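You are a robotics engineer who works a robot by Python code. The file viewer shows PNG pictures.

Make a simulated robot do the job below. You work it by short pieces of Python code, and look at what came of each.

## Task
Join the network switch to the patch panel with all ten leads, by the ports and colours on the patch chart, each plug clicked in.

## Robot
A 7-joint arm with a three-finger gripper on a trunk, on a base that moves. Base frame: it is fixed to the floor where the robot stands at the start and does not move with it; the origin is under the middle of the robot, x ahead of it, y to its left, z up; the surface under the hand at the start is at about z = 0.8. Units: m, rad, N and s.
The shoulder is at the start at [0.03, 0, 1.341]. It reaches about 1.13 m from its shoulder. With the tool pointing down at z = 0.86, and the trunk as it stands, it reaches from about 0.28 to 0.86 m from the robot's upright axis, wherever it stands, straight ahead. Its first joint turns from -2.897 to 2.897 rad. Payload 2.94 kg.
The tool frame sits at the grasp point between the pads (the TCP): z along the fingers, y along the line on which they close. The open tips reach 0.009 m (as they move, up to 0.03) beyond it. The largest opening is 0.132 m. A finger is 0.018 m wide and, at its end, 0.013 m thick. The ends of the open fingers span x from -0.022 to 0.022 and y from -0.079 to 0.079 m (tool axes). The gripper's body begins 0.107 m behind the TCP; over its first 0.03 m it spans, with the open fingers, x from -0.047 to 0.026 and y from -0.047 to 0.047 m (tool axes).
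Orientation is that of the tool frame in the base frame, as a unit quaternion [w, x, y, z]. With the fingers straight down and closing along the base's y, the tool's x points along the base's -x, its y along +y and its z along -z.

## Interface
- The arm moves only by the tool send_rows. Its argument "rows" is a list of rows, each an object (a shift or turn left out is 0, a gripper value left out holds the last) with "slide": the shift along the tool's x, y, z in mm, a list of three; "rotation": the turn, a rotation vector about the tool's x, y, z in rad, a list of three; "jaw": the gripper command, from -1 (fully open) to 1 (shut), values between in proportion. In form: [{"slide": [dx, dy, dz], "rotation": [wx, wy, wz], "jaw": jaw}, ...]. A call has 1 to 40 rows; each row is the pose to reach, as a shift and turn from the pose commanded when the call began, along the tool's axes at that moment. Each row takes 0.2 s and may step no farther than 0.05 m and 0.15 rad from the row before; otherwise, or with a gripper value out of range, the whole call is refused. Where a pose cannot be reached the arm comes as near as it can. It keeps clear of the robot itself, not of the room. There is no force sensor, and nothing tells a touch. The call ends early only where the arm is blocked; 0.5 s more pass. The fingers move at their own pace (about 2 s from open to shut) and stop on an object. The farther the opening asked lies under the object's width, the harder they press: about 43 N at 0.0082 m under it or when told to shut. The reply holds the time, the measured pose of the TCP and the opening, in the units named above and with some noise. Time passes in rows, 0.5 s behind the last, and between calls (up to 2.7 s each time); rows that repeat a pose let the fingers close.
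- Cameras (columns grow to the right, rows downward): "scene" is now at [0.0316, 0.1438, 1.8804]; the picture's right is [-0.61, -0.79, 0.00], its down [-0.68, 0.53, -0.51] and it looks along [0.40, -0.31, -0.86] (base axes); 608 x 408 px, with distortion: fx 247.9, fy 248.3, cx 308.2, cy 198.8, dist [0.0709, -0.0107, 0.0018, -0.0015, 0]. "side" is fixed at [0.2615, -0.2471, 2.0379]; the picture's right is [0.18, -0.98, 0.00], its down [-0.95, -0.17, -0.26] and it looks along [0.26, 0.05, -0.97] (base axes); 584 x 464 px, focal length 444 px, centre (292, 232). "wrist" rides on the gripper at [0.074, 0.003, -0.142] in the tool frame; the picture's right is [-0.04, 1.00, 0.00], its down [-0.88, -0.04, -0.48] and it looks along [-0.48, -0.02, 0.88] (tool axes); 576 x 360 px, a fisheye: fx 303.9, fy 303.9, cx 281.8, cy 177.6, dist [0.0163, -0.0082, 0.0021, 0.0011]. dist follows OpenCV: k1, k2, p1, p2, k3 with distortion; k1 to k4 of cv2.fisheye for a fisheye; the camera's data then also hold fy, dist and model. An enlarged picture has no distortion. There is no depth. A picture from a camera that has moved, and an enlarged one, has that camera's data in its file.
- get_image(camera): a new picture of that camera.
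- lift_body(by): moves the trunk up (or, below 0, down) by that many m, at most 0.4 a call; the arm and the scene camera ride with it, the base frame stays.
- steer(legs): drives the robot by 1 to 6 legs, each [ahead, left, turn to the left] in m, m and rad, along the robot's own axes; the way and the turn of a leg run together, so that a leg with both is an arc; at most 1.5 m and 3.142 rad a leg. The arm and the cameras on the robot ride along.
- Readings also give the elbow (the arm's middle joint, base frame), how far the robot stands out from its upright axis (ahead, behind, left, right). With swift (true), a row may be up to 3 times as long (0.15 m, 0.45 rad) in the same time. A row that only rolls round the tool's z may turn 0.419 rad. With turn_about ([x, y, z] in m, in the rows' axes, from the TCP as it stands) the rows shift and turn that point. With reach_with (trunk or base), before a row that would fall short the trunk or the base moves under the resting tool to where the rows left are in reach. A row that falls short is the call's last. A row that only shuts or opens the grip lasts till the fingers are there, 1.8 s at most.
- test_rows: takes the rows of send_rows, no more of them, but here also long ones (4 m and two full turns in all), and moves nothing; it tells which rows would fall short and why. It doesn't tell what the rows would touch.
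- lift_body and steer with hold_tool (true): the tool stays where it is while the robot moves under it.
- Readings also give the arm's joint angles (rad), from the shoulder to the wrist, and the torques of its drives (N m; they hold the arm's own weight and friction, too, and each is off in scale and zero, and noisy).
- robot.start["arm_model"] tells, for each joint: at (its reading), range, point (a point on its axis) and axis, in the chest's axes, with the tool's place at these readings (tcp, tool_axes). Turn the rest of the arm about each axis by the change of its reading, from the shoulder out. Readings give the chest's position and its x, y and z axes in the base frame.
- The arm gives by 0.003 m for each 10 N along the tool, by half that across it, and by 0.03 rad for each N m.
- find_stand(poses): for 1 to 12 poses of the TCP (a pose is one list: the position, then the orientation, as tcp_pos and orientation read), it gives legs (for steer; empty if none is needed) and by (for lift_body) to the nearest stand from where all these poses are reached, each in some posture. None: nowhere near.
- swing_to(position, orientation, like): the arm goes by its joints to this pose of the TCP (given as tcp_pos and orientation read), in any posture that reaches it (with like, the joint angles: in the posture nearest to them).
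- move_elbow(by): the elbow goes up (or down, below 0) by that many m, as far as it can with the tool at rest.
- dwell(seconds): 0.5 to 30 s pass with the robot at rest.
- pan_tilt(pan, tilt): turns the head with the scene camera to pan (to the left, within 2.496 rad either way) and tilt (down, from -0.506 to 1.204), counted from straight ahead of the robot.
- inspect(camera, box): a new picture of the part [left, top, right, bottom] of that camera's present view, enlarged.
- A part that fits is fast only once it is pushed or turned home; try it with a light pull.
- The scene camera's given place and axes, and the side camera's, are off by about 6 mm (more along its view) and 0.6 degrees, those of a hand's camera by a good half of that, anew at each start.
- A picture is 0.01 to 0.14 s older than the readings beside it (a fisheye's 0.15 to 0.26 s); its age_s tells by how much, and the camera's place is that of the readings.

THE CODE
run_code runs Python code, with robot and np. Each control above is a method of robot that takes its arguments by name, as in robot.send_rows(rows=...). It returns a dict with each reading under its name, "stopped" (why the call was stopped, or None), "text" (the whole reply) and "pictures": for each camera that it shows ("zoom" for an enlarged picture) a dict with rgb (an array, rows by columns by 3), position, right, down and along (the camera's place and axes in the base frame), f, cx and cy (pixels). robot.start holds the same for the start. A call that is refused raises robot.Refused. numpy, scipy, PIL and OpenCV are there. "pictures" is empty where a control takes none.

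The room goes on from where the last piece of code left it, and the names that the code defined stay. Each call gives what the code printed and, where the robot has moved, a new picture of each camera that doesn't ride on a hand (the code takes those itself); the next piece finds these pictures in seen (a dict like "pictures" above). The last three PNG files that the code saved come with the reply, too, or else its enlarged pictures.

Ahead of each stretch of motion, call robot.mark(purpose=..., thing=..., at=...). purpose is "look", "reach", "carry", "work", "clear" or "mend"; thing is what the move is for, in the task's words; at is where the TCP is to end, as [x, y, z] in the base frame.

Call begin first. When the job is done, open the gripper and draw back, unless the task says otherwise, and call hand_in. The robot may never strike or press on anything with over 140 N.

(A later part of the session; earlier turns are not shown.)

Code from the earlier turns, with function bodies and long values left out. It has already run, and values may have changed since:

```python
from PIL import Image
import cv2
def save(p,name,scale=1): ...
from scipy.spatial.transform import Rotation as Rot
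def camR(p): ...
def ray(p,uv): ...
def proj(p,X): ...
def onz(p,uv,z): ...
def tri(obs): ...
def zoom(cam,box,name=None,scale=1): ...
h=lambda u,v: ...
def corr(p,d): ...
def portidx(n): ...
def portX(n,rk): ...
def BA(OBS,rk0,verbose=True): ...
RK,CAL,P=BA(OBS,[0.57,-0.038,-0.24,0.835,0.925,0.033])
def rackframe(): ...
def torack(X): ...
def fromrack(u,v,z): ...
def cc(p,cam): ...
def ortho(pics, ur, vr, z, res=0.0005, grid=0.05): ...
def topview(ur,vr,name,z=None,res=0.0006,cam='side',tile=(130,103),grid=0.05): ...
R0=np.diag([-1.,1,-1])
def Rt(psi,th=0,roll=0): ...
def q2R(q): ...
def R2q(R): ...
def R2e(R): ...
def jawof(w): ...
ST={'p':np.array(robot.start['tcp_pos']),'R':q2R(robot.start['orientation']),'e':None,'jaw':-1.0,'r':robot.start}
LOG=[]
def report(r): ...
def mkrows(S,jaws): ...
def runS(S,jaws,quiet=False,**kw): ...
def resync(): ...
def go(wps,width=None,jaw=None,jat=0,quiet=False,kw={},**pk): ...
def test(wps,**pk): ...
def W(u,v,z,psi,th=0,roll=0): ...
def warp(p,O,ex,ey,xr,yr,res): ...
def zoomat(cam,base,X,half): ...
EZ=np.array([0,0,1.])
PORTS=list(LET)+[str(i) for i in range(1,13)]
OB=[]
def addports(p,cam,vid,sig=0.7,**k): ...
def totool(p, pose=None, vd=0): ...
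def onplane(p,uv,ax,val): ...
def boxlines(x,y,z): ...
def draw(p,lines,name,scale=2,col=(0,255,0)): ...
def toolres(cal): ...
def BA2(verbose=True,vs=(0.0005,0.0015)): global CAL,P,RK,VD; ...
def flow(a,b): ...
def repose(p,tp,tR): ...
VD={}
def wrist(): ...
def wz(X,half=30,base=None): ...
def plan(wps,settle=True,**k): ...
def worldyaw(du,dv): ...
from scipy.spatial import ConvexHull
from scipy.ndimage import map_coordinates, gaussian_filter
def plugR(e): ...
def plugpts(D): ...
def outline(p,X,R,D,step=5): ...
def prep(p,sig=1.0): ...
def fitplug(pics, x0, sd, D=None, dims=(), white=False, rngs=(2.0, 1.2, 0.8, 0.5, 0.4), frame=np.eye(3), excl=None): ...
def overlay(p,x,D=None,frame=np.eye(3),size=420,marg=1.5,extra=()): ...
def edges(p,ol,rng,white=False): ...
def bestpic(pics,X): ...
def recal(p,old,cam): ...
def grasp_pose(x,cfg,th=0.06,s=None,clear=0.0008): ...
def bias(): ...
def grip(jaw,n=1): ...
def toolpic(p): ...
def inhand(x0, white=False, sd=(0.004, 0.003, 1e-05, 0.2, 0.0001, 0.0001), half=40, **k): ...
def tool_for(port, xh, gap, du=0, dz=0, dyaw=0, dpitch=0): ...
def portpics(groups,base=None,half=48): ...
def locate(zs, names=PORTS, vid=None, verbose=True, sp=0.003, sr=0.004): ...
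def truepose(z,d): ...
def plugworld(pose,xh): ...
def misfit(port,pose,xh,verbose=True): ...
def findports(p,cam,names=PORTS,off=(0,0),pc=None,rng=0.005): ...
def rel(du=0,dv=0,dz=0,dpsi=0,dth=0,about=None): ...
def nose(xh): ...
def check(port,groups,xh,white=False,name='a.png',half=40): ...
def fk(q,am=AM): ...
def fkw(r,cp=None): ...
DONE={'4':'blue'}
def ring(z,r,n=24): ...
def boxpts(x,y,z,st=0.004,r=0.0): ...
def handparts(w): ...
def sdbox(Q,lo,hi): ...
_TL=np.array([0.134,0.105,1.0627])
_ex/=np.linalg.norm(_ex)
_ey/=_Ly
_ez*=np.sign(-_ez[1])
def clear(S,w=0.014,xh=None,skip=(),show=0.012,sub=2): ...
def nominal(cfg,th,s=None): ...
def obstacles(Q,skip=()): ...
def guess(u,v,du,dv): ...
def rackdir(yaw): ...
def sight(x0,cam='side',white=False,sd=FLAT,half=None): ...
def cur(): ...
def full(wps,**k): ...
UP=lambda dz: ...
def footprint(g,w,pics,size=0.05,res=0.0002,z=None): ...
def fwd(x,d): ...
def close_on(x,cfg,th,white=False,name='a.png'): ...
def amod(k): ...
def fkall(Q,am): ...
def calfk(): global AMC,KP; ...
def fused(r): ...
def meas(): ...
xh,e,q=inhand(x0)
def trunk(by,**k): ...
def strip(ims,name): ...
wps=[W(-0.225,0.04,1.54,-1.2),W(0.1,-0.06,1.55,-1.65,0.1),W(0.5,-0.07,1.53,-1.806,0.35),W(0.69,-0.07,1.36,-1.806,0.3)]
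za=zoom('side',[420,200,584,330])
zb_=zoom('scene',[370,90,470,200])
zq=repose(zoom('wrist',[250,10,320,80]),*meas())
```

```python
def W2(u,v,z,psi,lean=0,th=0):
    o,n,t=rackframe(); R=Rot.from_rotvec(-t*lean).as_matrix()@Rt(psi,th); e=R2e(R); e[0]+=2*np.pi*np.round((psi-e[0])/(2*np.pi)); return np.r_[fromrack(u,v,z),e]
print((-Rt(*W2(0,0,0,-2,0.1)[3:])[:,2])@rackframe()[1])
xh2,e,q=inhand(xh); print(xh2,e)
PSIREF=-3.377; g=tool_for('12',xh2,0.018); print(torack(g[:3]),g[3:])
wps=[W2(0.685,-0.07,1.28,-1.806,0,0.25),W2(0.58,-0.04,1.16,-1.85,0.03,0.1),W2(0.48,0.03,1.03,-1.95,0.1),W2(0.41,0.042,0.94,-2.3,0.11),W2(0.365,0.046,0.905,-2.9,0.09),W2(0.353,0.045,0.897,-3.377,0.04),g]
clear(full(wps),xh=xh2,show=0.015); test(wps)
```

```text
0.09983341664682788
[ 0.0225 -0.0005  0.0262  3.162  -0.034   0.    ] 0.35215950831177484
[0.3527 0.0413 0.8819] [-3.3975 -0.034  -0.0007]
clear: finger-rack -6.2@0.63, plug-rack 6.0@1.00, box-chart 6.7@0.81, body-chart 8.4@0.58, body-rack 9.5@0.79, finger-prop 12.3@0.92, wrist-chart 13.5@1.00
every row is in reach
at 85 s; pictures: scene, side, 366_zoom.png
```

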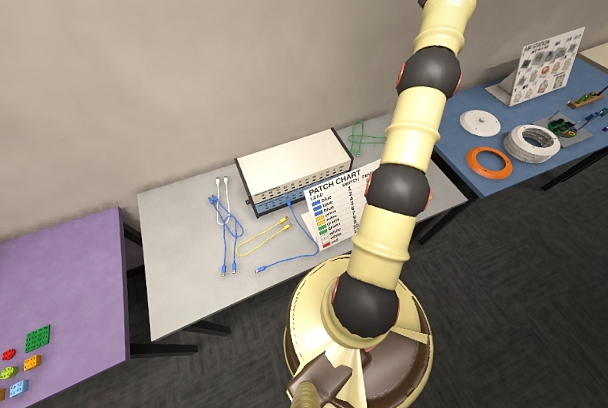

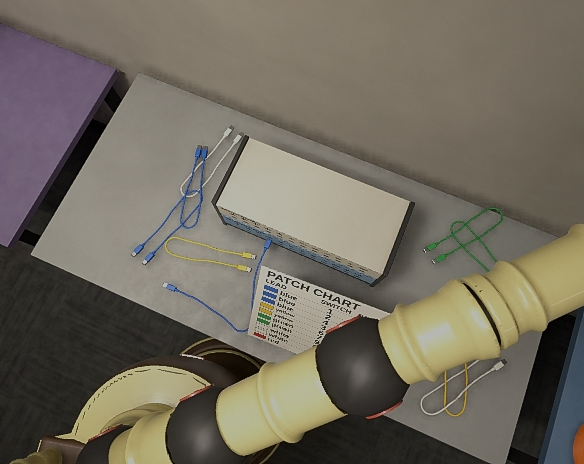

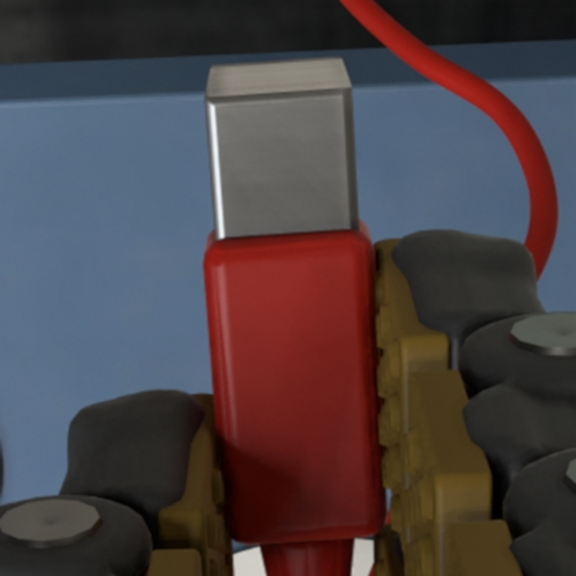

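```python
_plugpts0=plugpts
def outline(p,X,R,D,step=5):
    parts=[proj(p,X+q@R.T) for q in plugpts(D)]; hulls=[ConvexHull(q) for q in parts]
    c=R.T@(np.array(p['position'])-X); out=[]
    for k in(0,1):
        v=hulls[k].vertices; q=parts[k][v]; q2=np.roll(q,-1,0); ln=np.linalg.norm(q2-q,axis=1); cum=np.r_[0,np.cumsum(ln)]
        s=np.arange(step/2,cum[-1],step); i=np.searchsorted(cum,s)-1; f=(s-cum[i])/ln[i]
        pt=q[i]+(q2[i]-q[i])*f[:,None]; d=(q2[i]-q[i])/ln[i][:,None]; nn=np.c_[d[:,1],-d[:,0]]
        keep=np.ones(len(pt),bool)
        ins=lambda hh,m:(pt@hh.equations[:,:2].T+hh.equations[:,2]).max(1)<m
        if k==0:
            keep&=~ins(hulls[2],4)
            if c[0]>0: keep&=~ins(hulls[1],3)
        else: keep&=~ins(hulls[0],4)
        for j in np.where(keep)[0]: out.append((k,v[i[j]],v[(i[j]+1)%len(v)],f[j],pt[j],nn[j],k))
    if c[0]>0.01 and abs(c[2])>abs(c[1]):
        i,j=(1,3) if c[2]>0 else (0,2); a,b=parts[1][i],parts[1][j]; d=(b-a)/np.linalg.norm(b-a); nn=np.array([d[1],-d[0]]); nn*=np.sign(nn@(parts[1][i+4]-a))
        for f in np.linspace(0.1,0.9,max(3,int(2*np.linalg.norm(b-a)/step))): out.append((1,i,j,f,a+(b-a)*f,nn,0))
    return out
TIPW=[1.0]
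def edges(p,ol,rng,white=False):
    lab=prep(p); s=np.arange(-rng,rng+0.01,0.5); pt=np.array([o[4] for o in ol]); nn=np.array([o[5] for o in ol]); k=np.array([o[6] for o in ol])
    xy=pt[:,None]+nn[:,None]*s[None,:,None]-0.5
    val=np.stack([map_coordinates(lab[...,c],[xy[...,1],xy[...,0]],order=1,mode='nearest') for c in range(3)],-1)
    g=np.gradient(val,axis=1)*2; ch=np.hypot(g[...,1],g[...,2])
    body=np.sqrt(np.maximum(-g[...,0],0)**2+ch**2) if white else ch
    mag=np.where((k==0)[:,None],body,np.sqrt(np.maximum(g[...,0],0)**2+0.3*np.minimum(g[...,0],0)**2+ch**2))
    j=np.argmax(mag*np.exp(-0.5*(s/(rng*0.7))**2),1); m=mag[np.arange(len(j)),j]
    return pt+nn*s[j][:,None],np.clip(m/3,0,1)*np.where(k==0,1,TIPW[0])
TIPW[0]=0.5
xh2,e,q2_=inhand(xh,half=48); print(xh2,e)
q.pop('lab',None)
strip([overlay(q2_,xh2,frame=R0,size=500,marg=1.3)],'a.png')
from scipy.optimize import minimize
def mindist(S,w,xh,skip=()):
    parts=handparts(w); Pn=np.vstack([v[::2] for v in parts.values()]+([xh[:3]+np.vstack([boxpts((-.0254,0),(-.0068,.0068),(-.0057,.0057)),boxpts((0,.012),(-.0058,.0058),(-.004,.004))])@(R0@plugR(xh[3:6])).T] if xh is not None else []))
    o,n,t=rackframe(); M=np.c_[t,-n,EZ]
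    return np.array([min(d.min() for d in obstacles((s[:3]+Pn@Rt(*s[3:6]).T-o)@M,skip).values()) for s in np.atleast_2d(S)])
def bestvl(u,z,psi,w,xh,th=0):
    best=max((min(mindist(W2(u,v,z,psi,l,th),w,xh)[0],0.02)-0.01*abs(l),v,l) for v in np.arange(0.0,0.066,0.003) for l in np.arange(-0.03,0.19,0.03))
    return best
for u,z,psi in[(0.48,1.03,-1.9),(0.44,0.98,-2.0),(0.44,0.98,-2.6),(0.41,0.94,-1.9),(0.41,0.94,-2.3),(0.41,0.94,-2.9),(0.41,0.94,-3.38),(0.38,0.905,-2.3),(0.38,0.905,-2.9),(0.38,0.905,-3.38),(0.353,0.9,-3.38)]: print(u,z,psi,np.round(bestvl(u,z,psi,0.014,xh2),4))
```

```text
[ 0.0247 -0.0004  0.0262  3.1561 -0.034   0.    ] 0.3137839852616257
0.48 1.03 -1.9 [0.02  0.036 0.   ]
0.44 0.98 -2.0 [0.0155 0.045  0.18  ]
0.44 0.98 -2.6 [0.0188 0.045  0.12  ]
0.41 0.94 -1.9 [0.0045 0.036  0.    ]
0.41 0.94 -2.3 [0.0018 0.042  0.06  ]
0.41 0.94 -2.9 [0.0099 0.051  0.18  ]
0.41 0.94 -3.38 [0.0136 0.048  0.18  ]
0.38 0.905 -2.3 [-0.0003  0.057   0.12  ]
0.38 0.905 -2.9 [0.0032 0.051  0.09  ]
0.38 0.905 -3.38 [0.0094 0.045  0.09  ]
0.353 0.9 -3.38 [0.0095 0.045  0.12  ]
at 85 s; pictures: a.png
```

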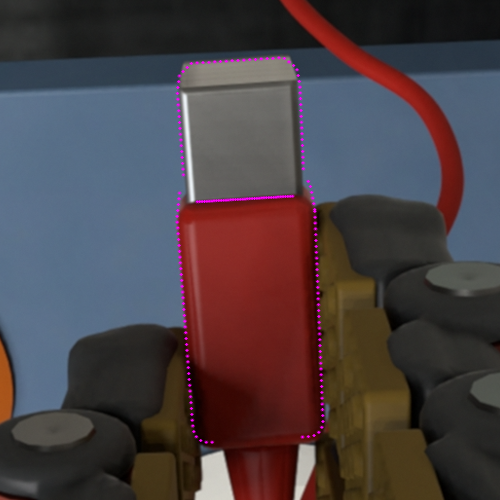

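```python
xh=xh2; g=tool_for('12',xh,0.018)
wps=[W2(0.685,-0.07,1.28,-1.806,0,0.25),W2(0.60,-0.05,1.18,-1.85,0.0,0.1),W2(0.52,0.0,1.07,-2.3,0.05),W2(0.47,0.038,0.99,-3.0,0.12),W2(0.43,0.049,0.93,g[3],0.14),W2(0.365,0.046,0.898,g[3],0.08),g]
clear(full(wps,rad=0.02),xh=xh2,show=0.015); test(wps)
```

```text
clear: plug-rack 6.0@1.00, box-chart 8.9@1.00, finger-prop 9.8@0.88, wrist-chart 11.3@1.00
every row is in reach
at 85 s; pictures: scene, side
```

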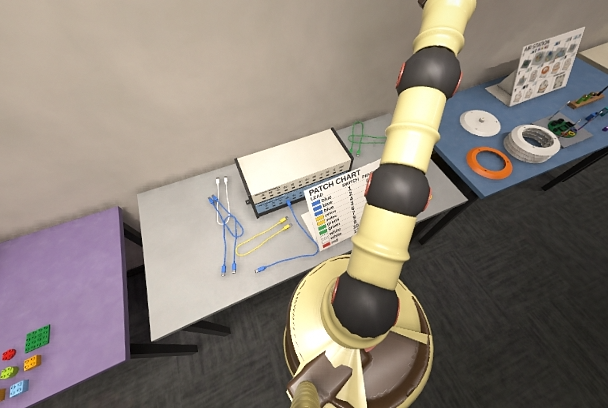

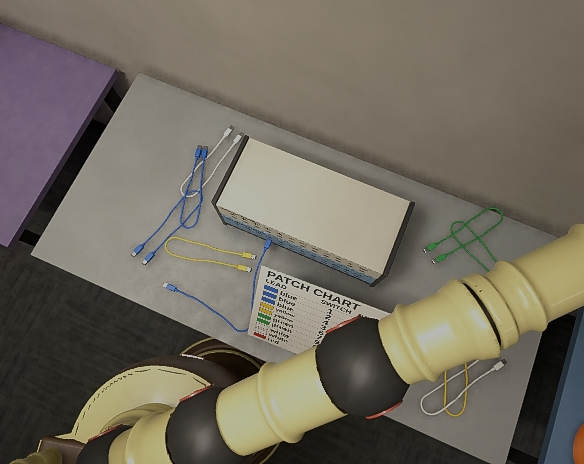

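```python
r=go(wps[:3]+[W2(0.465,0.036,0.985,-3.05,0.12)],v=0.15,rad=0.03,ramp=0.7)
save(wrist(),'w.png',1.5)
pr=topview((0.35,0.9),(-0.3,0.2),'b.png',res=0.0007)
```

```text
t 91.1 stop None rack [0.4662 0.0358 0.9831] e [-3.0512  0.1093 -0.0402] w 0.0142 | meas-cmd(u,v,z) mm [ 1.2 -0.2 -1.9] rot [ 0.0021 -0.0042  0.0008] j [0.864, 0.501, 0.644, 1.264, -0.089, 0.827, 2.248] trunk [-0.348, 0.192]
at 91 s; pictures: scene, side, w.png, b.png
```

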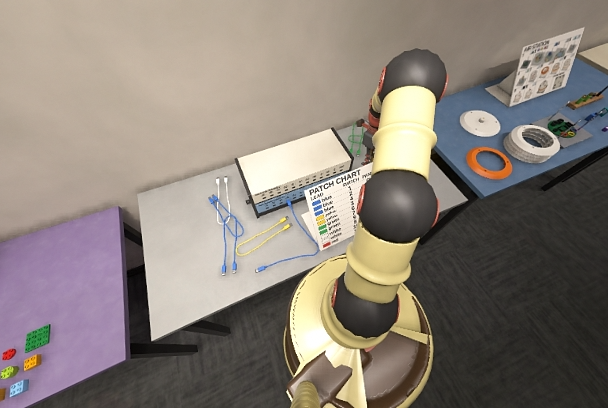

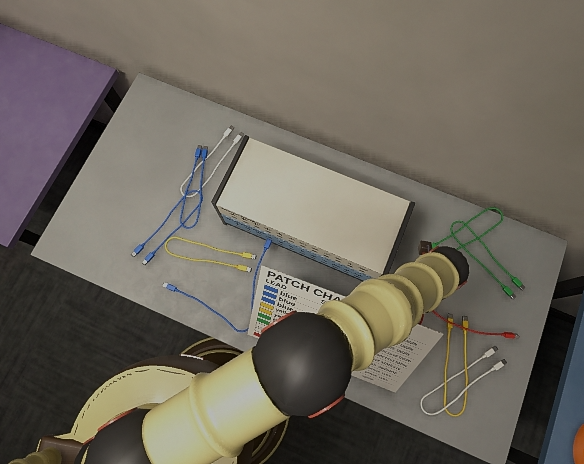

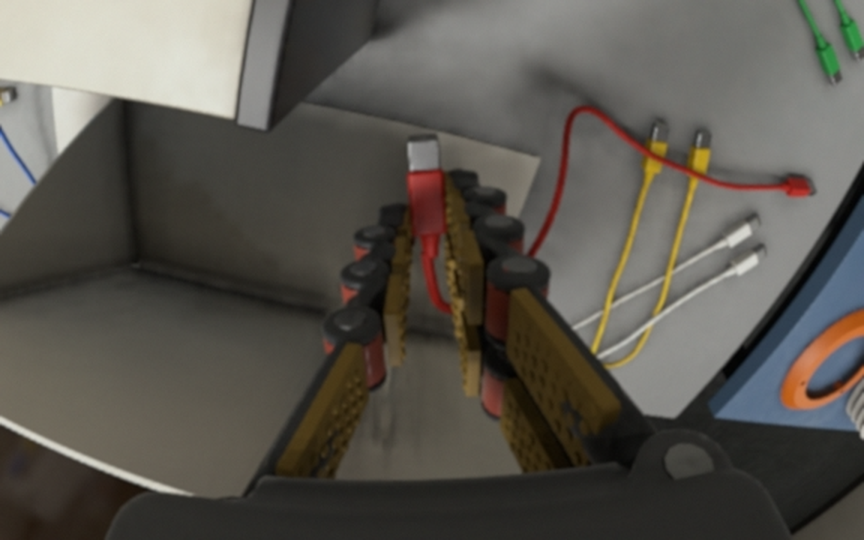

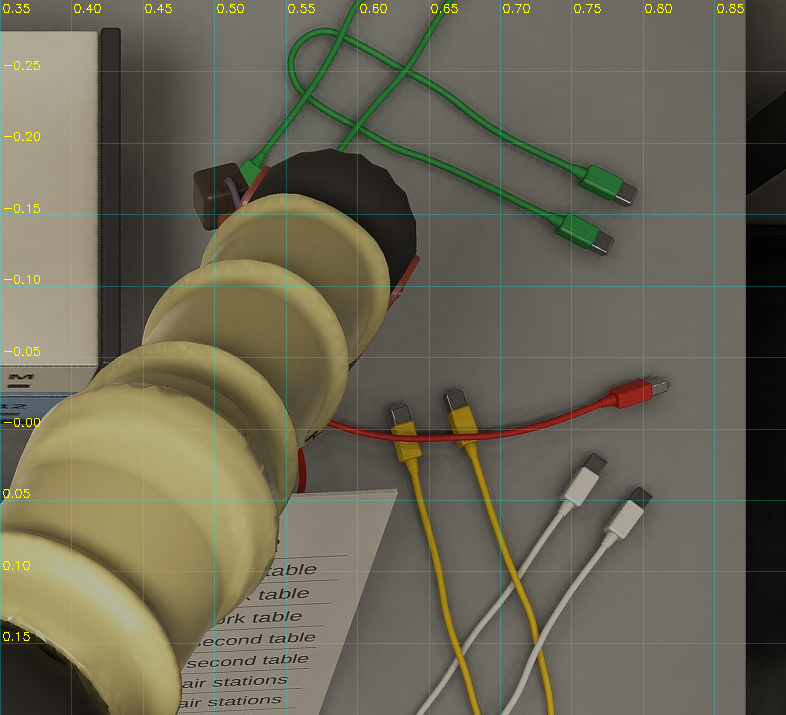

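```python
z1=repose(zoom('wrist',[200,130,400,330]),*meas()); z2=repose(zoom('wrist',[505,95,565,155]),*meas()); strip([z1['rgb'],z2['rgb']],'a.png')
wq=cc(wrist(),'wrist')
for nm,uv in[('rib foot back',(123,100)),('rib foot front',(135,265)),('base corner',(540,157)),('base edge',(305,103))]: print(nm,torack(onz(wq,(uv[0]/1.5,uv[1]/1.5),0.801)))
print(torack(wq['position']))
```

```text
rib foot back [0.2189 0.0789 0.801 ]
rib foot front [0.2223 0.2469 0.801 ]
base corner [0.5498 0.0435 0.801 ]
base edge [0.375  0.0525 0.801 ]
[ 0.4429 -0.0488  1.1146]
at 91 s; pictures: a.png
```

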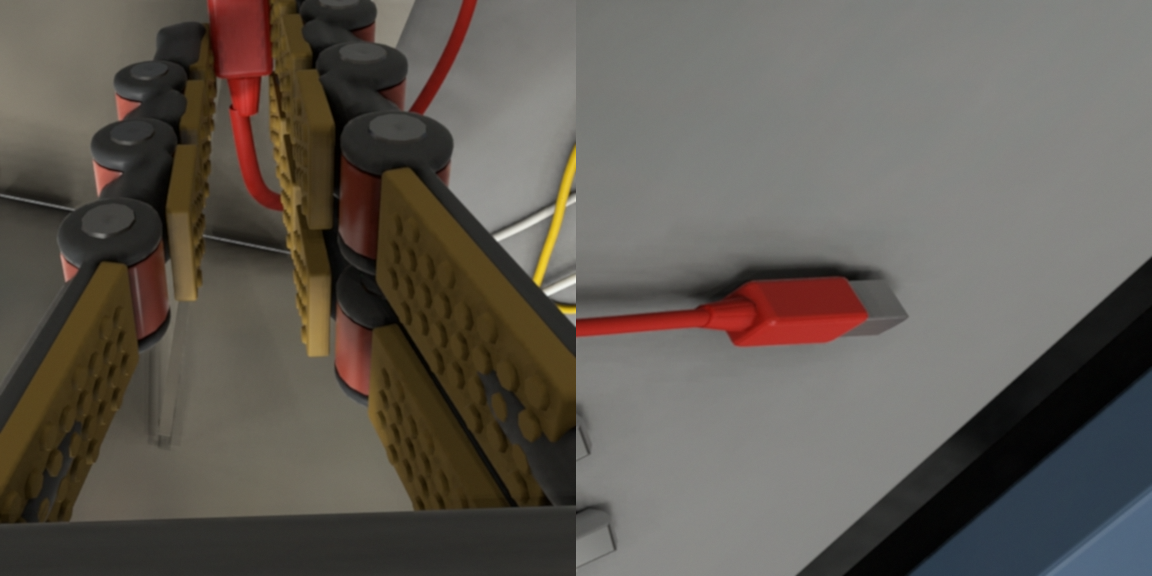

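```python
_obs0=obstacles
def obstacles(Q,skip=()):
    out=_obs0(Q,skip); du=np.minimum(np.abs(Q[:,0]-0.218),np.abs(Q[:,0]-0.468))-0.004
    C=(Q-_TL)@np.c_[_ex,_ey,_ez]; vv=Q[:,1]+0.046*(Q[:,0]-0.214); a=np.maximum((0.068+(Q[:,2]-0.8)*0.293-vv)*0.96,-C[:,2])
    out['prop']=np.where((a>0)&(du>0),np.hypot(a,du),np.maximum(a,du)); return out
b=bias(); b[3:]*=0.5; print(b)
g=tool_for('12',xh,0.018)
wps=[W2(0.43,0.049,0.93,g[3],0.14),W2(0.365,0.046,0.898,g[3],0.08),g]
clear(full(wps,rad=0.02),xh=xh,show=0.015)
r=go([w_-b*0.7 for w_ in wps],v=0.08,rad=0.02); print(r['joint torques'])
xh2,e,q=inhand(xh,half=48); print(xh2,e)
misfit('12',meas(),xh); misfit('12',(np.array(r['tcp_pos']),q2R(r['orientation'])),xh)
save(wrist(),'w.png',1.5)
z=zoom('scene',[300,130,400,205],'a.png',2)
```

```text
[-0.     -0.0012 -0.0019  0.0005 -0.0022 -0.0009]
clear: plug-rack 6.0@1.00, box-chart 8.9@1.00, wrist-chart 11.3@1.00, finger-rack 14.7@0.56
t 94.3 stop None rack [0.3529 0.0434 0.8799] e [ 2.8922 -0.0347 -0.0057] w 0.0142 | meas-cmd(u,v,z) mm [ 1.  -0.4 -3.3] rot [ 0.0051 -0.0036  0.001 ] j [0.747, 0.442, 0.84, 1.419, 0.058, 0.41, 2.592] trunk [-0.348, 0.192]
[0.54, -19.4, -28.47, -9.01, 0.11, -0.06, -0.21]
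[ 0.0246 -0.0005  0.0262  3.1598 -0.034   0.    ] 0.02637027488829553
nose vs port (u,v,z) mm [ 0.03  5.78 -1.88] yaw 0.0007 pitch 0.0008 roll 0.0052
nose vs port (u,v,z) mm [-2.42  5.05 -2.51] yaw 0.0015 pitch -0.0004 roll 0.0057
at 95 s; pictures: scene, side, w.png, a.png
```

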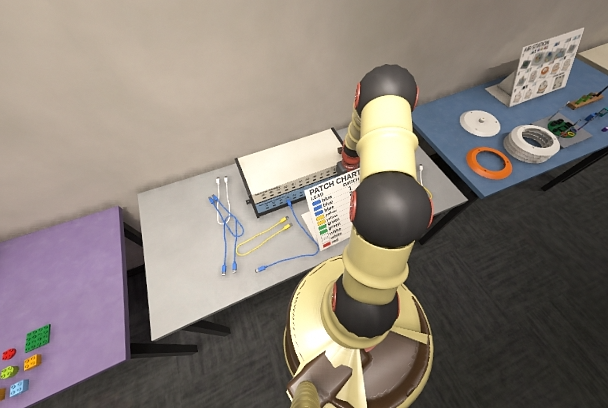

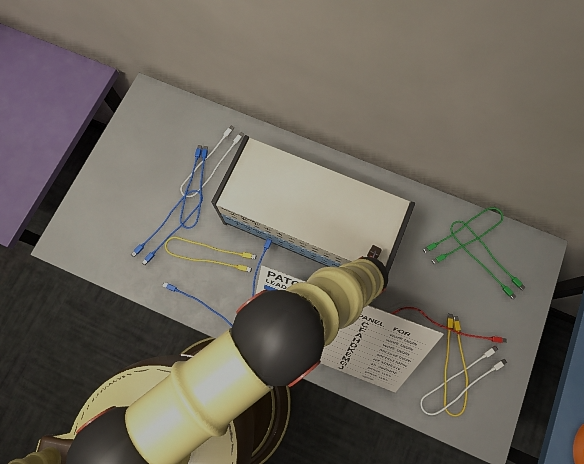

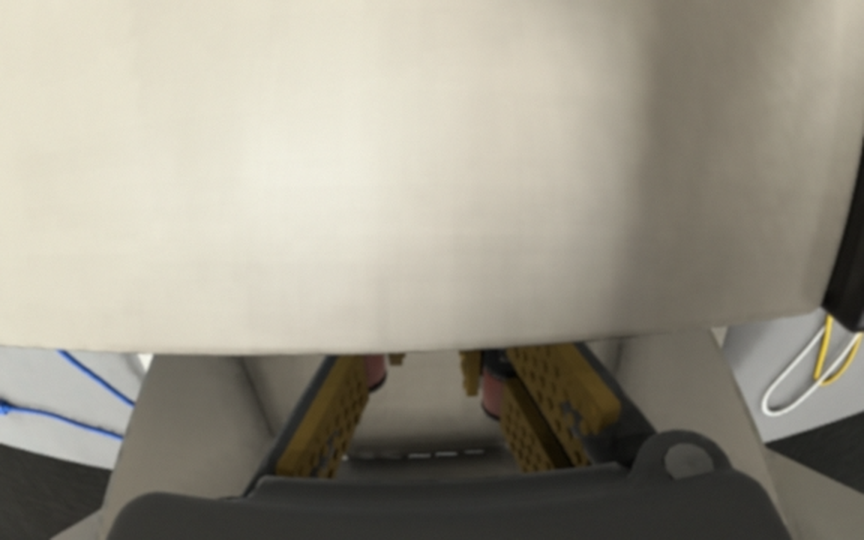

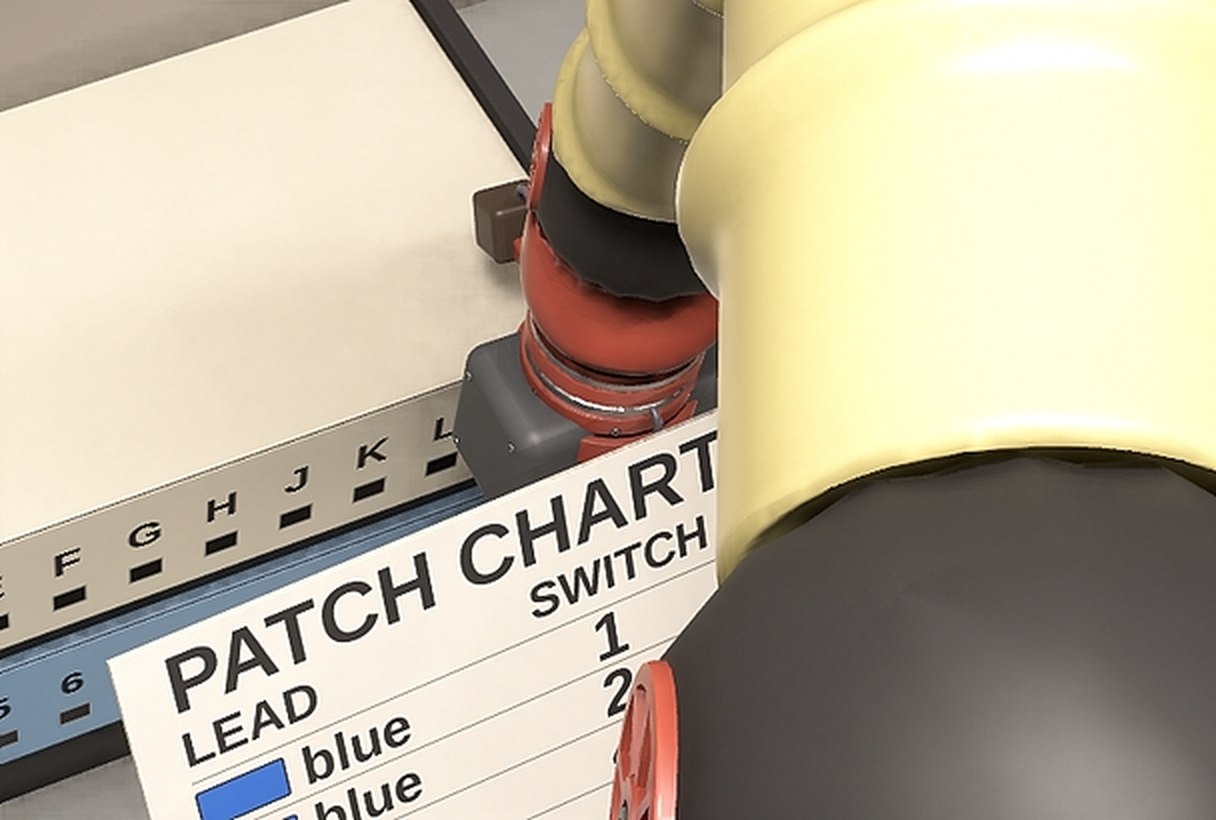

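```python
calfk()
def both(r):
    p,R=fk(r['joint angles'],AMC); C=np.array(r['chest axes']).T
    return (np.array(r['chest position'])+C@p,C@R),(np.array(r['tcp_pos']),q2R(r['orientation']))
for l in LOG[-4:]:
    a,b=both(l[2]); print(np.round((torack(a[0])-torack(b[0]))*1e3,1))
RK[5]=0.032; 
def blind(port,xh):
    a,b=both(ST['r']); da=misfit(port,a,xh,False)[0]; db=misfit(port,b,xh,False)[0]; print('fk',np.round(da*1e3,1),'read',np.round(db*1e3,1),'tq6',ST['r']['joint torques'][5],end=' | '); return misfit(port,meas(),xh)
dl,dy,ee=blind('12',xh)
N_=nose(xh)
r=go([rel(-dl[0],-(dl[1]-0.003),-dl[2],0,about=N_)],v=0.03)
dl,dy,ee=blind('12',xh)
```

```text
fk fit pos rms mm [0.78 0.82 0.96] rot [1.08 1.49 1.2 ] 40
[-2.  -0.3  0.2]
[-0.1 -0.1 -0.2]
[0.5 0.6 0.6]
[0.8 0.6 0.7]
fk [-0.9  5.6 -1.8] read [-1.8  5.  -2.5] tq6 -0.06 | nose vs port (u,v,z) mm [-1.33  5.32 -2.14] yaw 0.0011 pitch 0.0000 roll 0.0063
t 95.4 stop None rack [0.353  0.042  0.8832] e [ 2.8928 -0.0337 -0.0072] w 0.0142 | meas-cmd(u,v,z) mm [-0.2  0.5 -2.1] rot [ 0.0068 -0.003   0.0016] j [0.749, 0.442, 0.836, 1.415, 0.058, 0.419, 2.59] trunk [-0.348, 0.192]
fk [1.2 3.9 0.8] read [0.3 4.9 2. ] tq6 0.01 | nose vs port (u,v,z) mm [0.73 4.41 1.4 ] yaw 0.0012 pitch -0.0002 roll 0.0067
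at 96 s; pictures: scene, side
```

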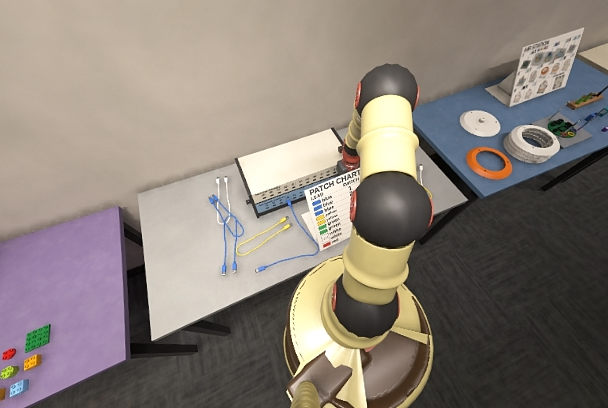

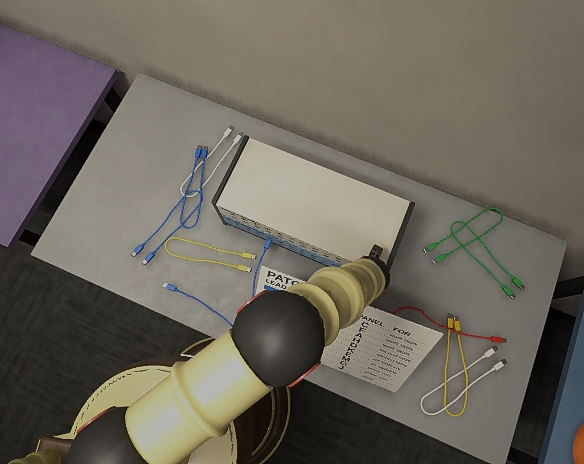

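```python
robot.mark(purpose='work',thing='red lead',at=[float(v) for v in rel(0,-0.0155)[:3]])
r=go([rel(-0.0003,-0.002,-0.0005),rel(-0.0003,-0.0125,-0.0005,0,-0.008,about=N_)],v=0.025,rad=0.001); print(r['joint torques'])
dl,dy,ee=blind('12',xh)
```

```text
t 97.0 stop None rack [0.3512 0.0362 0.8833] e [ 2.8904 -0.0256 -0.0052] w 0.0142 | meas-cmd(u,v,z) mm [-1.7  7.  -1.2] rot [ 0.0088  0.0131 -0.0007] j [0.738, 0.461, 0.824, 1.396, 0.04, 0.44, 2.618] trunk [-0.348, 0.192]
[-6.74, -20.74, -35.38, -17.1, 0.93, -3.04, -0.21]
fk [-1.1 -1.6  0.6] read [-0.7 -0.8  1.9] tq6 -3.04 | nose vs port (u,v,z) mm [-0.92 -1.18  1.24] yaw -0.0011 pitch -0.0083 roll 0.0048
at 97 s; pictures: scene, side
```

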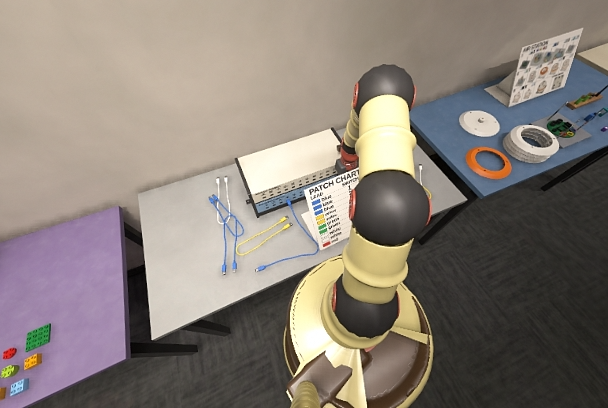

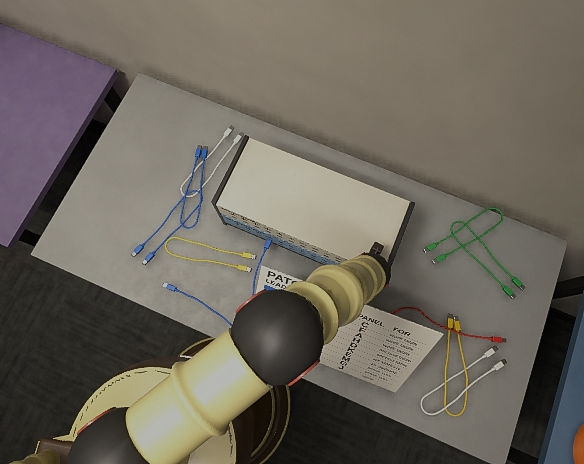

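```python
wq=wrist(); z1=repose(zoom('wrist',[516,170,576,230]),*meas()); z2=repose(zoom('wrist',[250,205,310,265]),*meas())
def drawlines(p,lines,scale=1,col=(0,255,0)):
    im=p['rgb'].astype(np.uint8).copy()
    if scale!=1: im=cv2.resize(im,None,fx=scale,fy=scale,interpolation=cv2.INTER_CUBIC)
    for a,b in lines:
        uv=proj(p,np.linspace(fromrack(*a),fromrack(*b),30))*scale-0.5
        for q in uv:
            if np.abs(q).max()<5000: cv2.circle(im,tuple(np.round(q*16).astype(int)),16,col,-1,cv2.LINE_AA,4)
    return im
E=[((0.33,0,0.991),(0.395,0,0.991)),((0.395,0,0.991),(0.395,-0.02,0.991)),((0.395,0,0.997),(0.407,0,0.997)),((0.395,0,0.997),(0.395,-0.02,0.997))]
strip([drawlines(cc(z1,'wrist'),E),drawlines(cc(z2,'wrist'),E)],'a.png')
zw_0=[o[1] for o in OB if o[5]=='w0' and o[2]=='M'][0]; c0=corr(zw_0,CAL['wrist']+VD['w0'])
im=drawlines(c0,E,6); Image.fromarray(im[1500:2100,0:900]).save('b.png')
print(torack(cc(z1,'wrist')['position']))
```

```text
[ 0.3527 -0.0329  1.0256]
at 97 s; pictures: a.png, b.png
```

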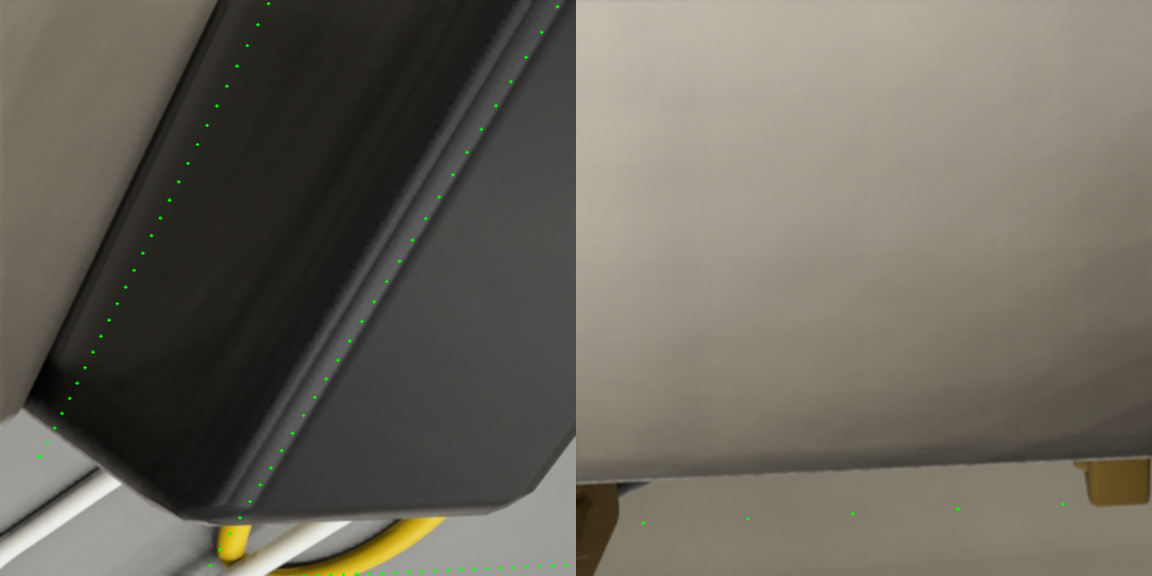

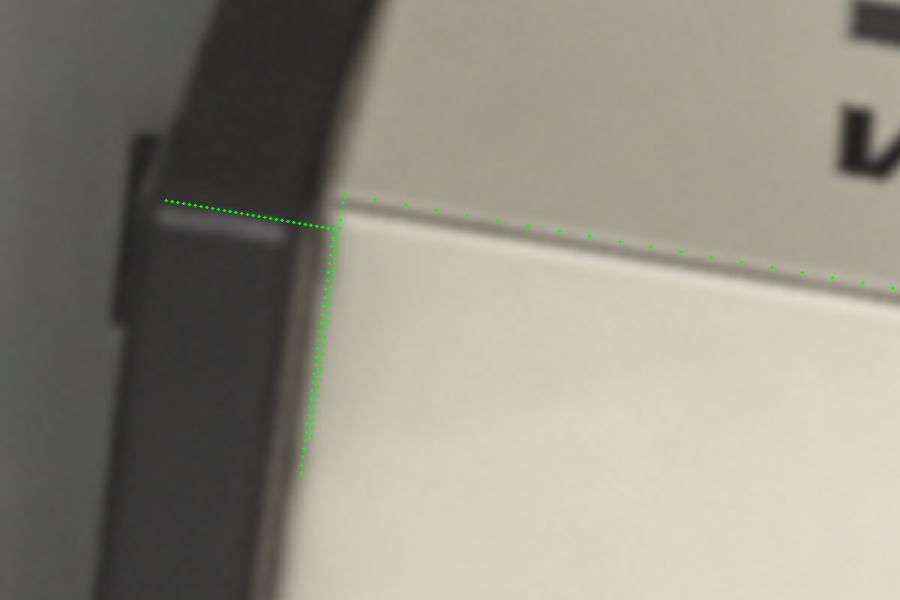

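```python
robot.mark(purpose='mend',thing='red lead',at=[float(v) for v in rel(0,-0.004)[:3]])
r=go([rel(0.0004,0.006,-0.0005,0,0.006,about=N_),rel(0.0012,0.005,-0.0017,0,0.006,about=N_),rel(0.0020,-0.002,-0.0020,0,-0.002,about=N_)],v=0.02,rad=0.0005); print(r['joint torques'])
dl,dy,ee=blind('12',xh)
```

```text
t 99.2 stop None rack [0.3537 0.0287 0.8814] e [ 2.8959 -0.0359 -0.0069] w 0.0142 | meas-cmd(u,v,z) mm [-1.2  1.5 -1. ] rot [0.0084 0.0046 0.0048] j [0.738, 0.471, 0.82, 1.384, 0.056, 0.436, 2.599] trunk [-0.348, 0.192]
[-1.51, -20.14, -33.05, -14.48, 0.21, -2.04, -0.07]
fk [ 1.4 -9.1 -0. ] read [ 1.2 -8.8 -0.5] tq6 -2.04 | nose vs port (u,v,z) mm [ 1.29 -8.95 -0.29] yaw 0.0044 pitch 0.0020 roll 0.0064
at 99 s; pictures: scene, side
```

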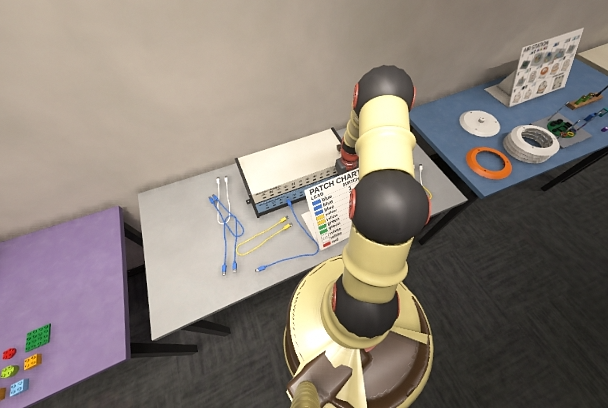

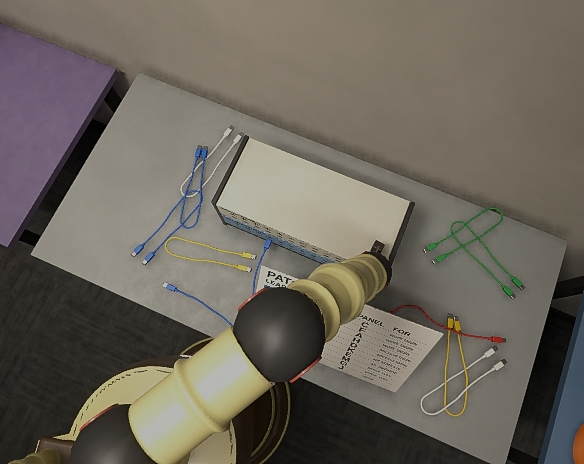

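```python
robot.mark(purpose='work',thing='red lead',at=[float(v) for v in rel(0,-0.003)[:3]])
r=go([rel(0.001,-0.0085,-0.0008,0,-0.012,about=N_)],v=0.025); print(r['joint torques'])
dl,dy,ee=blind('12',xh)
zE=repose(zoom('wrist',[250,205,310,265]),*meas())
r=go([rel(-0.0026,0.0105,0.0015,0,0.024,about=N_)],v=0.03); print(r['joint torques'])
dl,dy,ee=blind('12',xh)
zE2=repose(zoom('wrist',[250,205,310,265]),*meas()); strip([zE['rgb'],zE2['rgb']],'a.png')
```

```text
t 100.3 stop None rack [0.3537 0.0256 0.8797] e [ 2.8984 -0.042  -0.0097] w 0.0142 | meas-cmd(u,v,z) mm [-2.3  6.6 -1.4] rot [0.0125 0.0097 0.0073] j [0.737, 0.482, 0.819, 1.374, 0.066, 0.435, 2.588] trunk [-0.348, 0.192]
[-2.52, -19.93, -35.58, -18.35, 0.52, -3.57, -0.01]
fk [  0.6 -12.3  -3. ] read [  1.6 -12.1  -0.5] tq6 -3.57 | nose vs port (u,v,z) mm [  1.1  -12.21  -1.75] yaw 0.0069 pitch 0.0081 roll 0.0091
t 101.8 stop None rack [0.3533 0.0244 0.8808] e [ 2.8933 -0.0345 -0.0049] w 0.0142 | meas-cmd(u,v,z) mm [-0.  -4.5 -2.7] rot [ 0.0038 -0.0052  0.0021] j [0.737, 0.45, 0.855, 1.358, 0.052, 0.445, 2.609] trunk [-0.348, 0.192]
[4.25, -18.32, -24.36, -4.22, -0.46, 1.3, -0.2]
fk [  0.7 -14.2  -1.5] read [  1.5 -12.2  -0.4] tq6 1.3 | nose vs port (u,v,z) mm [  1.08 -13.17  -0.93] yaw 0.0018 pitch 0.0006 roll 0.0044
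at 102 s; pictures: scene, side, a.png
```

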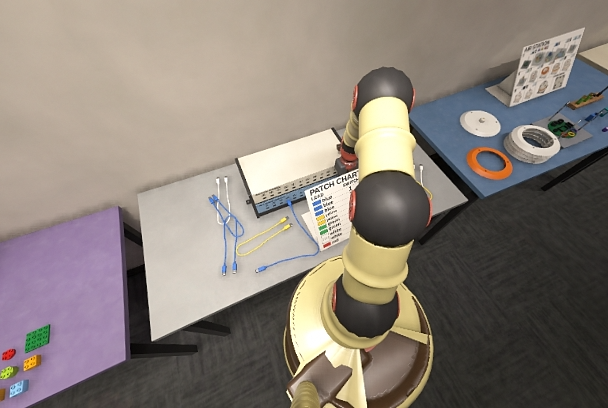

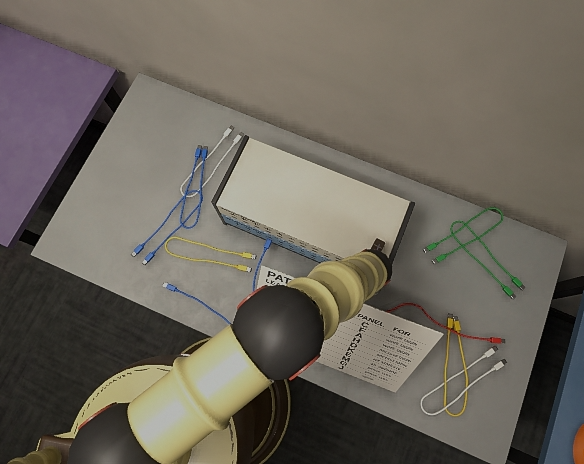

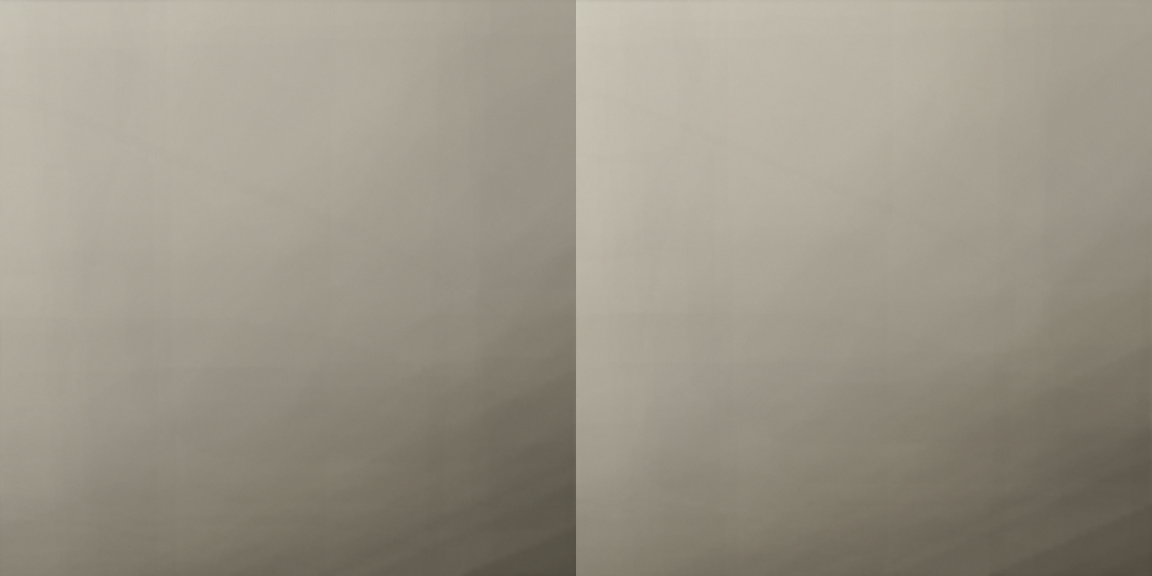

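```python
DONE['12']='red'; BOFF={'12':(1.1,-0.7)}
wps=[W2(0.353,0.031,0.905,-3.39,0.0,-0.02),W2(0.39,0.035,0.945,-3.39,0.05),W2(0.50,0.03,0.97,-3.45,0.05),W2(0.66,0.03,0.93,-3.75,0.02)]
clear(full(wps,rad=0.015),0.02,skip=('12',),show=0.015)
robot.mark(purpose='clear',thing='red lead',at=[float(v) for v in wps[2][:3]])
r=grip(jawof(0.020))
r=go(wps,v=0.15,rad=0.015,width=0.024,jat=3)
pr=topview((0.25,0.9),(-0.3,0.28),'b.png',res=0.0007)
z=zoom('side',[335,250,415,314],'a.png',1.5)
save(wrist(),'w.png',1.5)
```

```text
clear: finger-rack 5.7@0.00, body-rack 6.4@0.00, box-chart 11.0@0.15
t 102.7 stop None rack [0.3524 0.0283 0.8792] e [ 2.8927 -0.0331 -0.0069] w 0.0199 | meas-cmd(u,v,z) mm [-0.9 -0.6 -4.4] rot [ 0.0061 -0.0043  0.0015] j [0.737, 0.45, 0.859, 1.361, 0.052, 0.442, 2.608] trunk [-0.348, 0.192]
t 106.1 stop None rack [0.6603 0.0301 0.927 ] e [ 2.5396  0.0215 -0.0005] w 0.0234 | meas-cmd(u,v,z) mm [ 0.3  0.1 -3. ] rot [ 0.0081 -0.0021  0.0063] j [1.091, 0.897, 0.489, 0.845, -0.012, 0.925, 2.66] trunk [-0.348, 0.192]
at 106 s; pictures: scene, side, b.png, a.png, w.png
```

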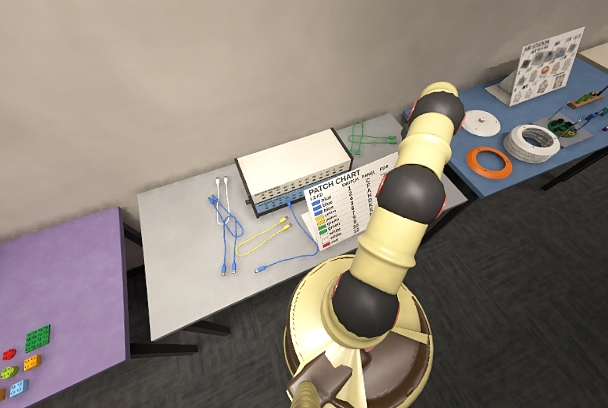

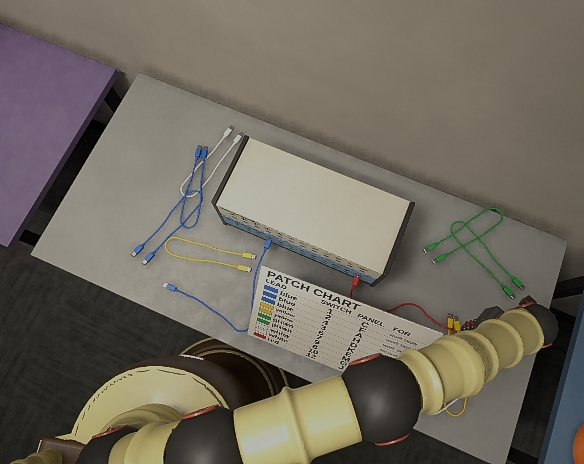

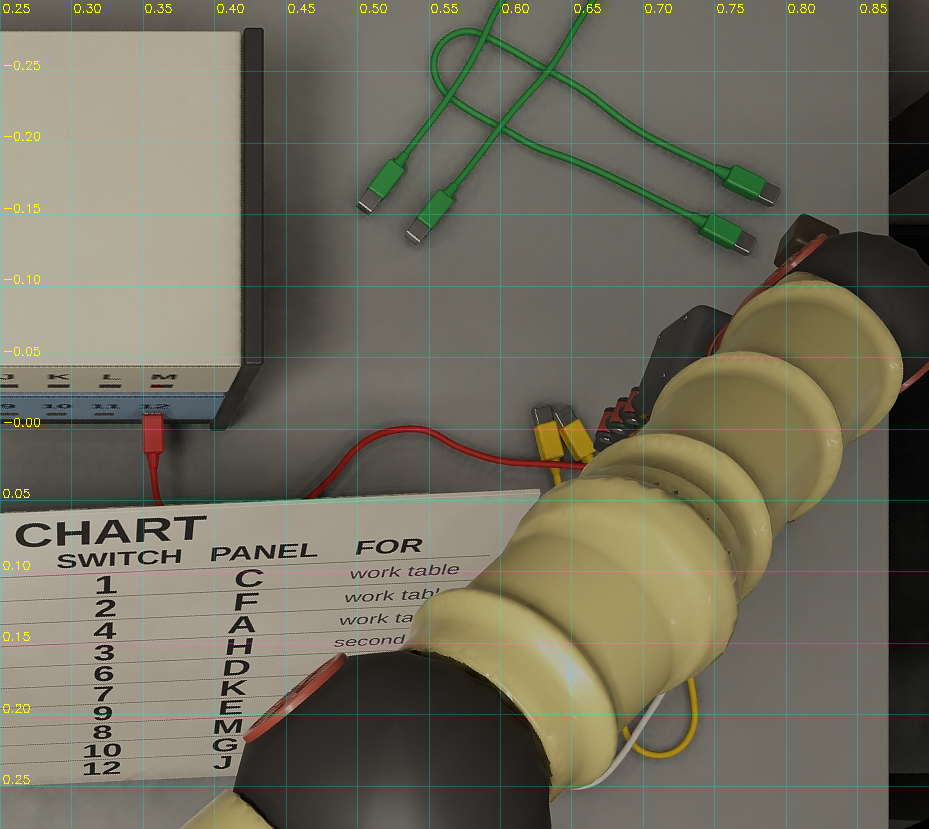

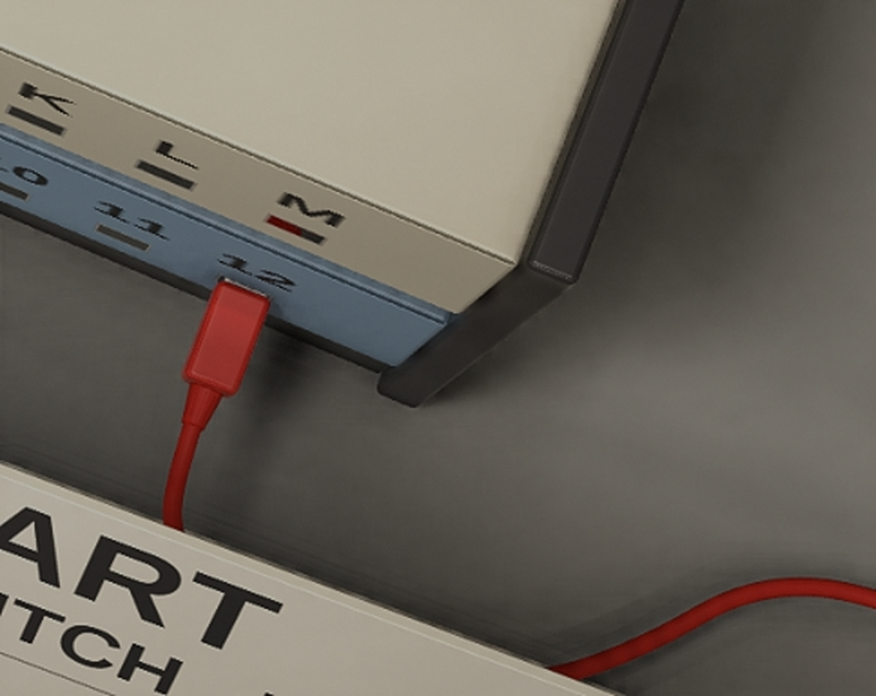

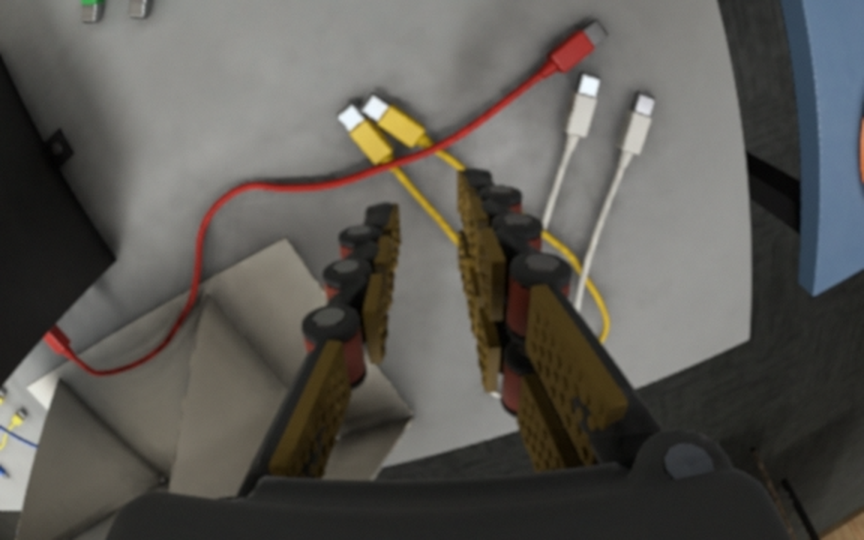

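```python
def seat(port,cam='side',white=False,half=None,res=0.00005):
    o,n,t=rackframe(); X=portX(port,RK)
    if cam=='wrist': p0=wz([X-n*0.005],half or 48); d,obs=locate([p0]+portpics([(k,) for k in VISP]),verbose=False); pc=corr(p0,CAL['wrist']+d)
    else:
        p0=zoomat(cam,robot.get_image(camera=cam)['pictures'][cam],[X],half or (39 if cam=='side' else 34)); pc=cc(p0,cam); f=findports(p0,cam,[k for k in PORTS if k not in DONE])
        if f:
            dv=np.mean([uv-proj(pc,portX(k,RK))[0] for k,uv in f.items()],0); pc['cx']+=dv[0]; pc['cy']+=dv[1]
    x0=np.r_[X-n*0.0005,RK[2],0,0]; tw=TIPW[0]; TIPW[0]=0
    x,D,e=fitplug([pc],x0,[.003,.003,1e-5,.05,1e-4,1e-4],white=white,rngs=(1.5,1,.7,.5)); TIPW[0]=tw
    print(port,cam,'plug front (u,v) mm',np.round((torack(x[:3])-torack(X))[:2]*1e3,2),'rms %.2f'%e)
    im,m=warp(pc,X+EZ*0.0045,t,-n,(-0.012,0.012),(-0.006,0.014),res); cv2.line(im,(0,int(0.006/res)),(40,int(0.006/res)),(0,255,0),1)
    return im
strip([seat('4'),seat('12')],'a.png')
```

```text
4 side plug front (u,v) mm [-0.41  0.09] rms 0.27
12 side plug front (u,v) mm [0.39 0.76] rms 0.15
at 106 s; pictures: a.png
```

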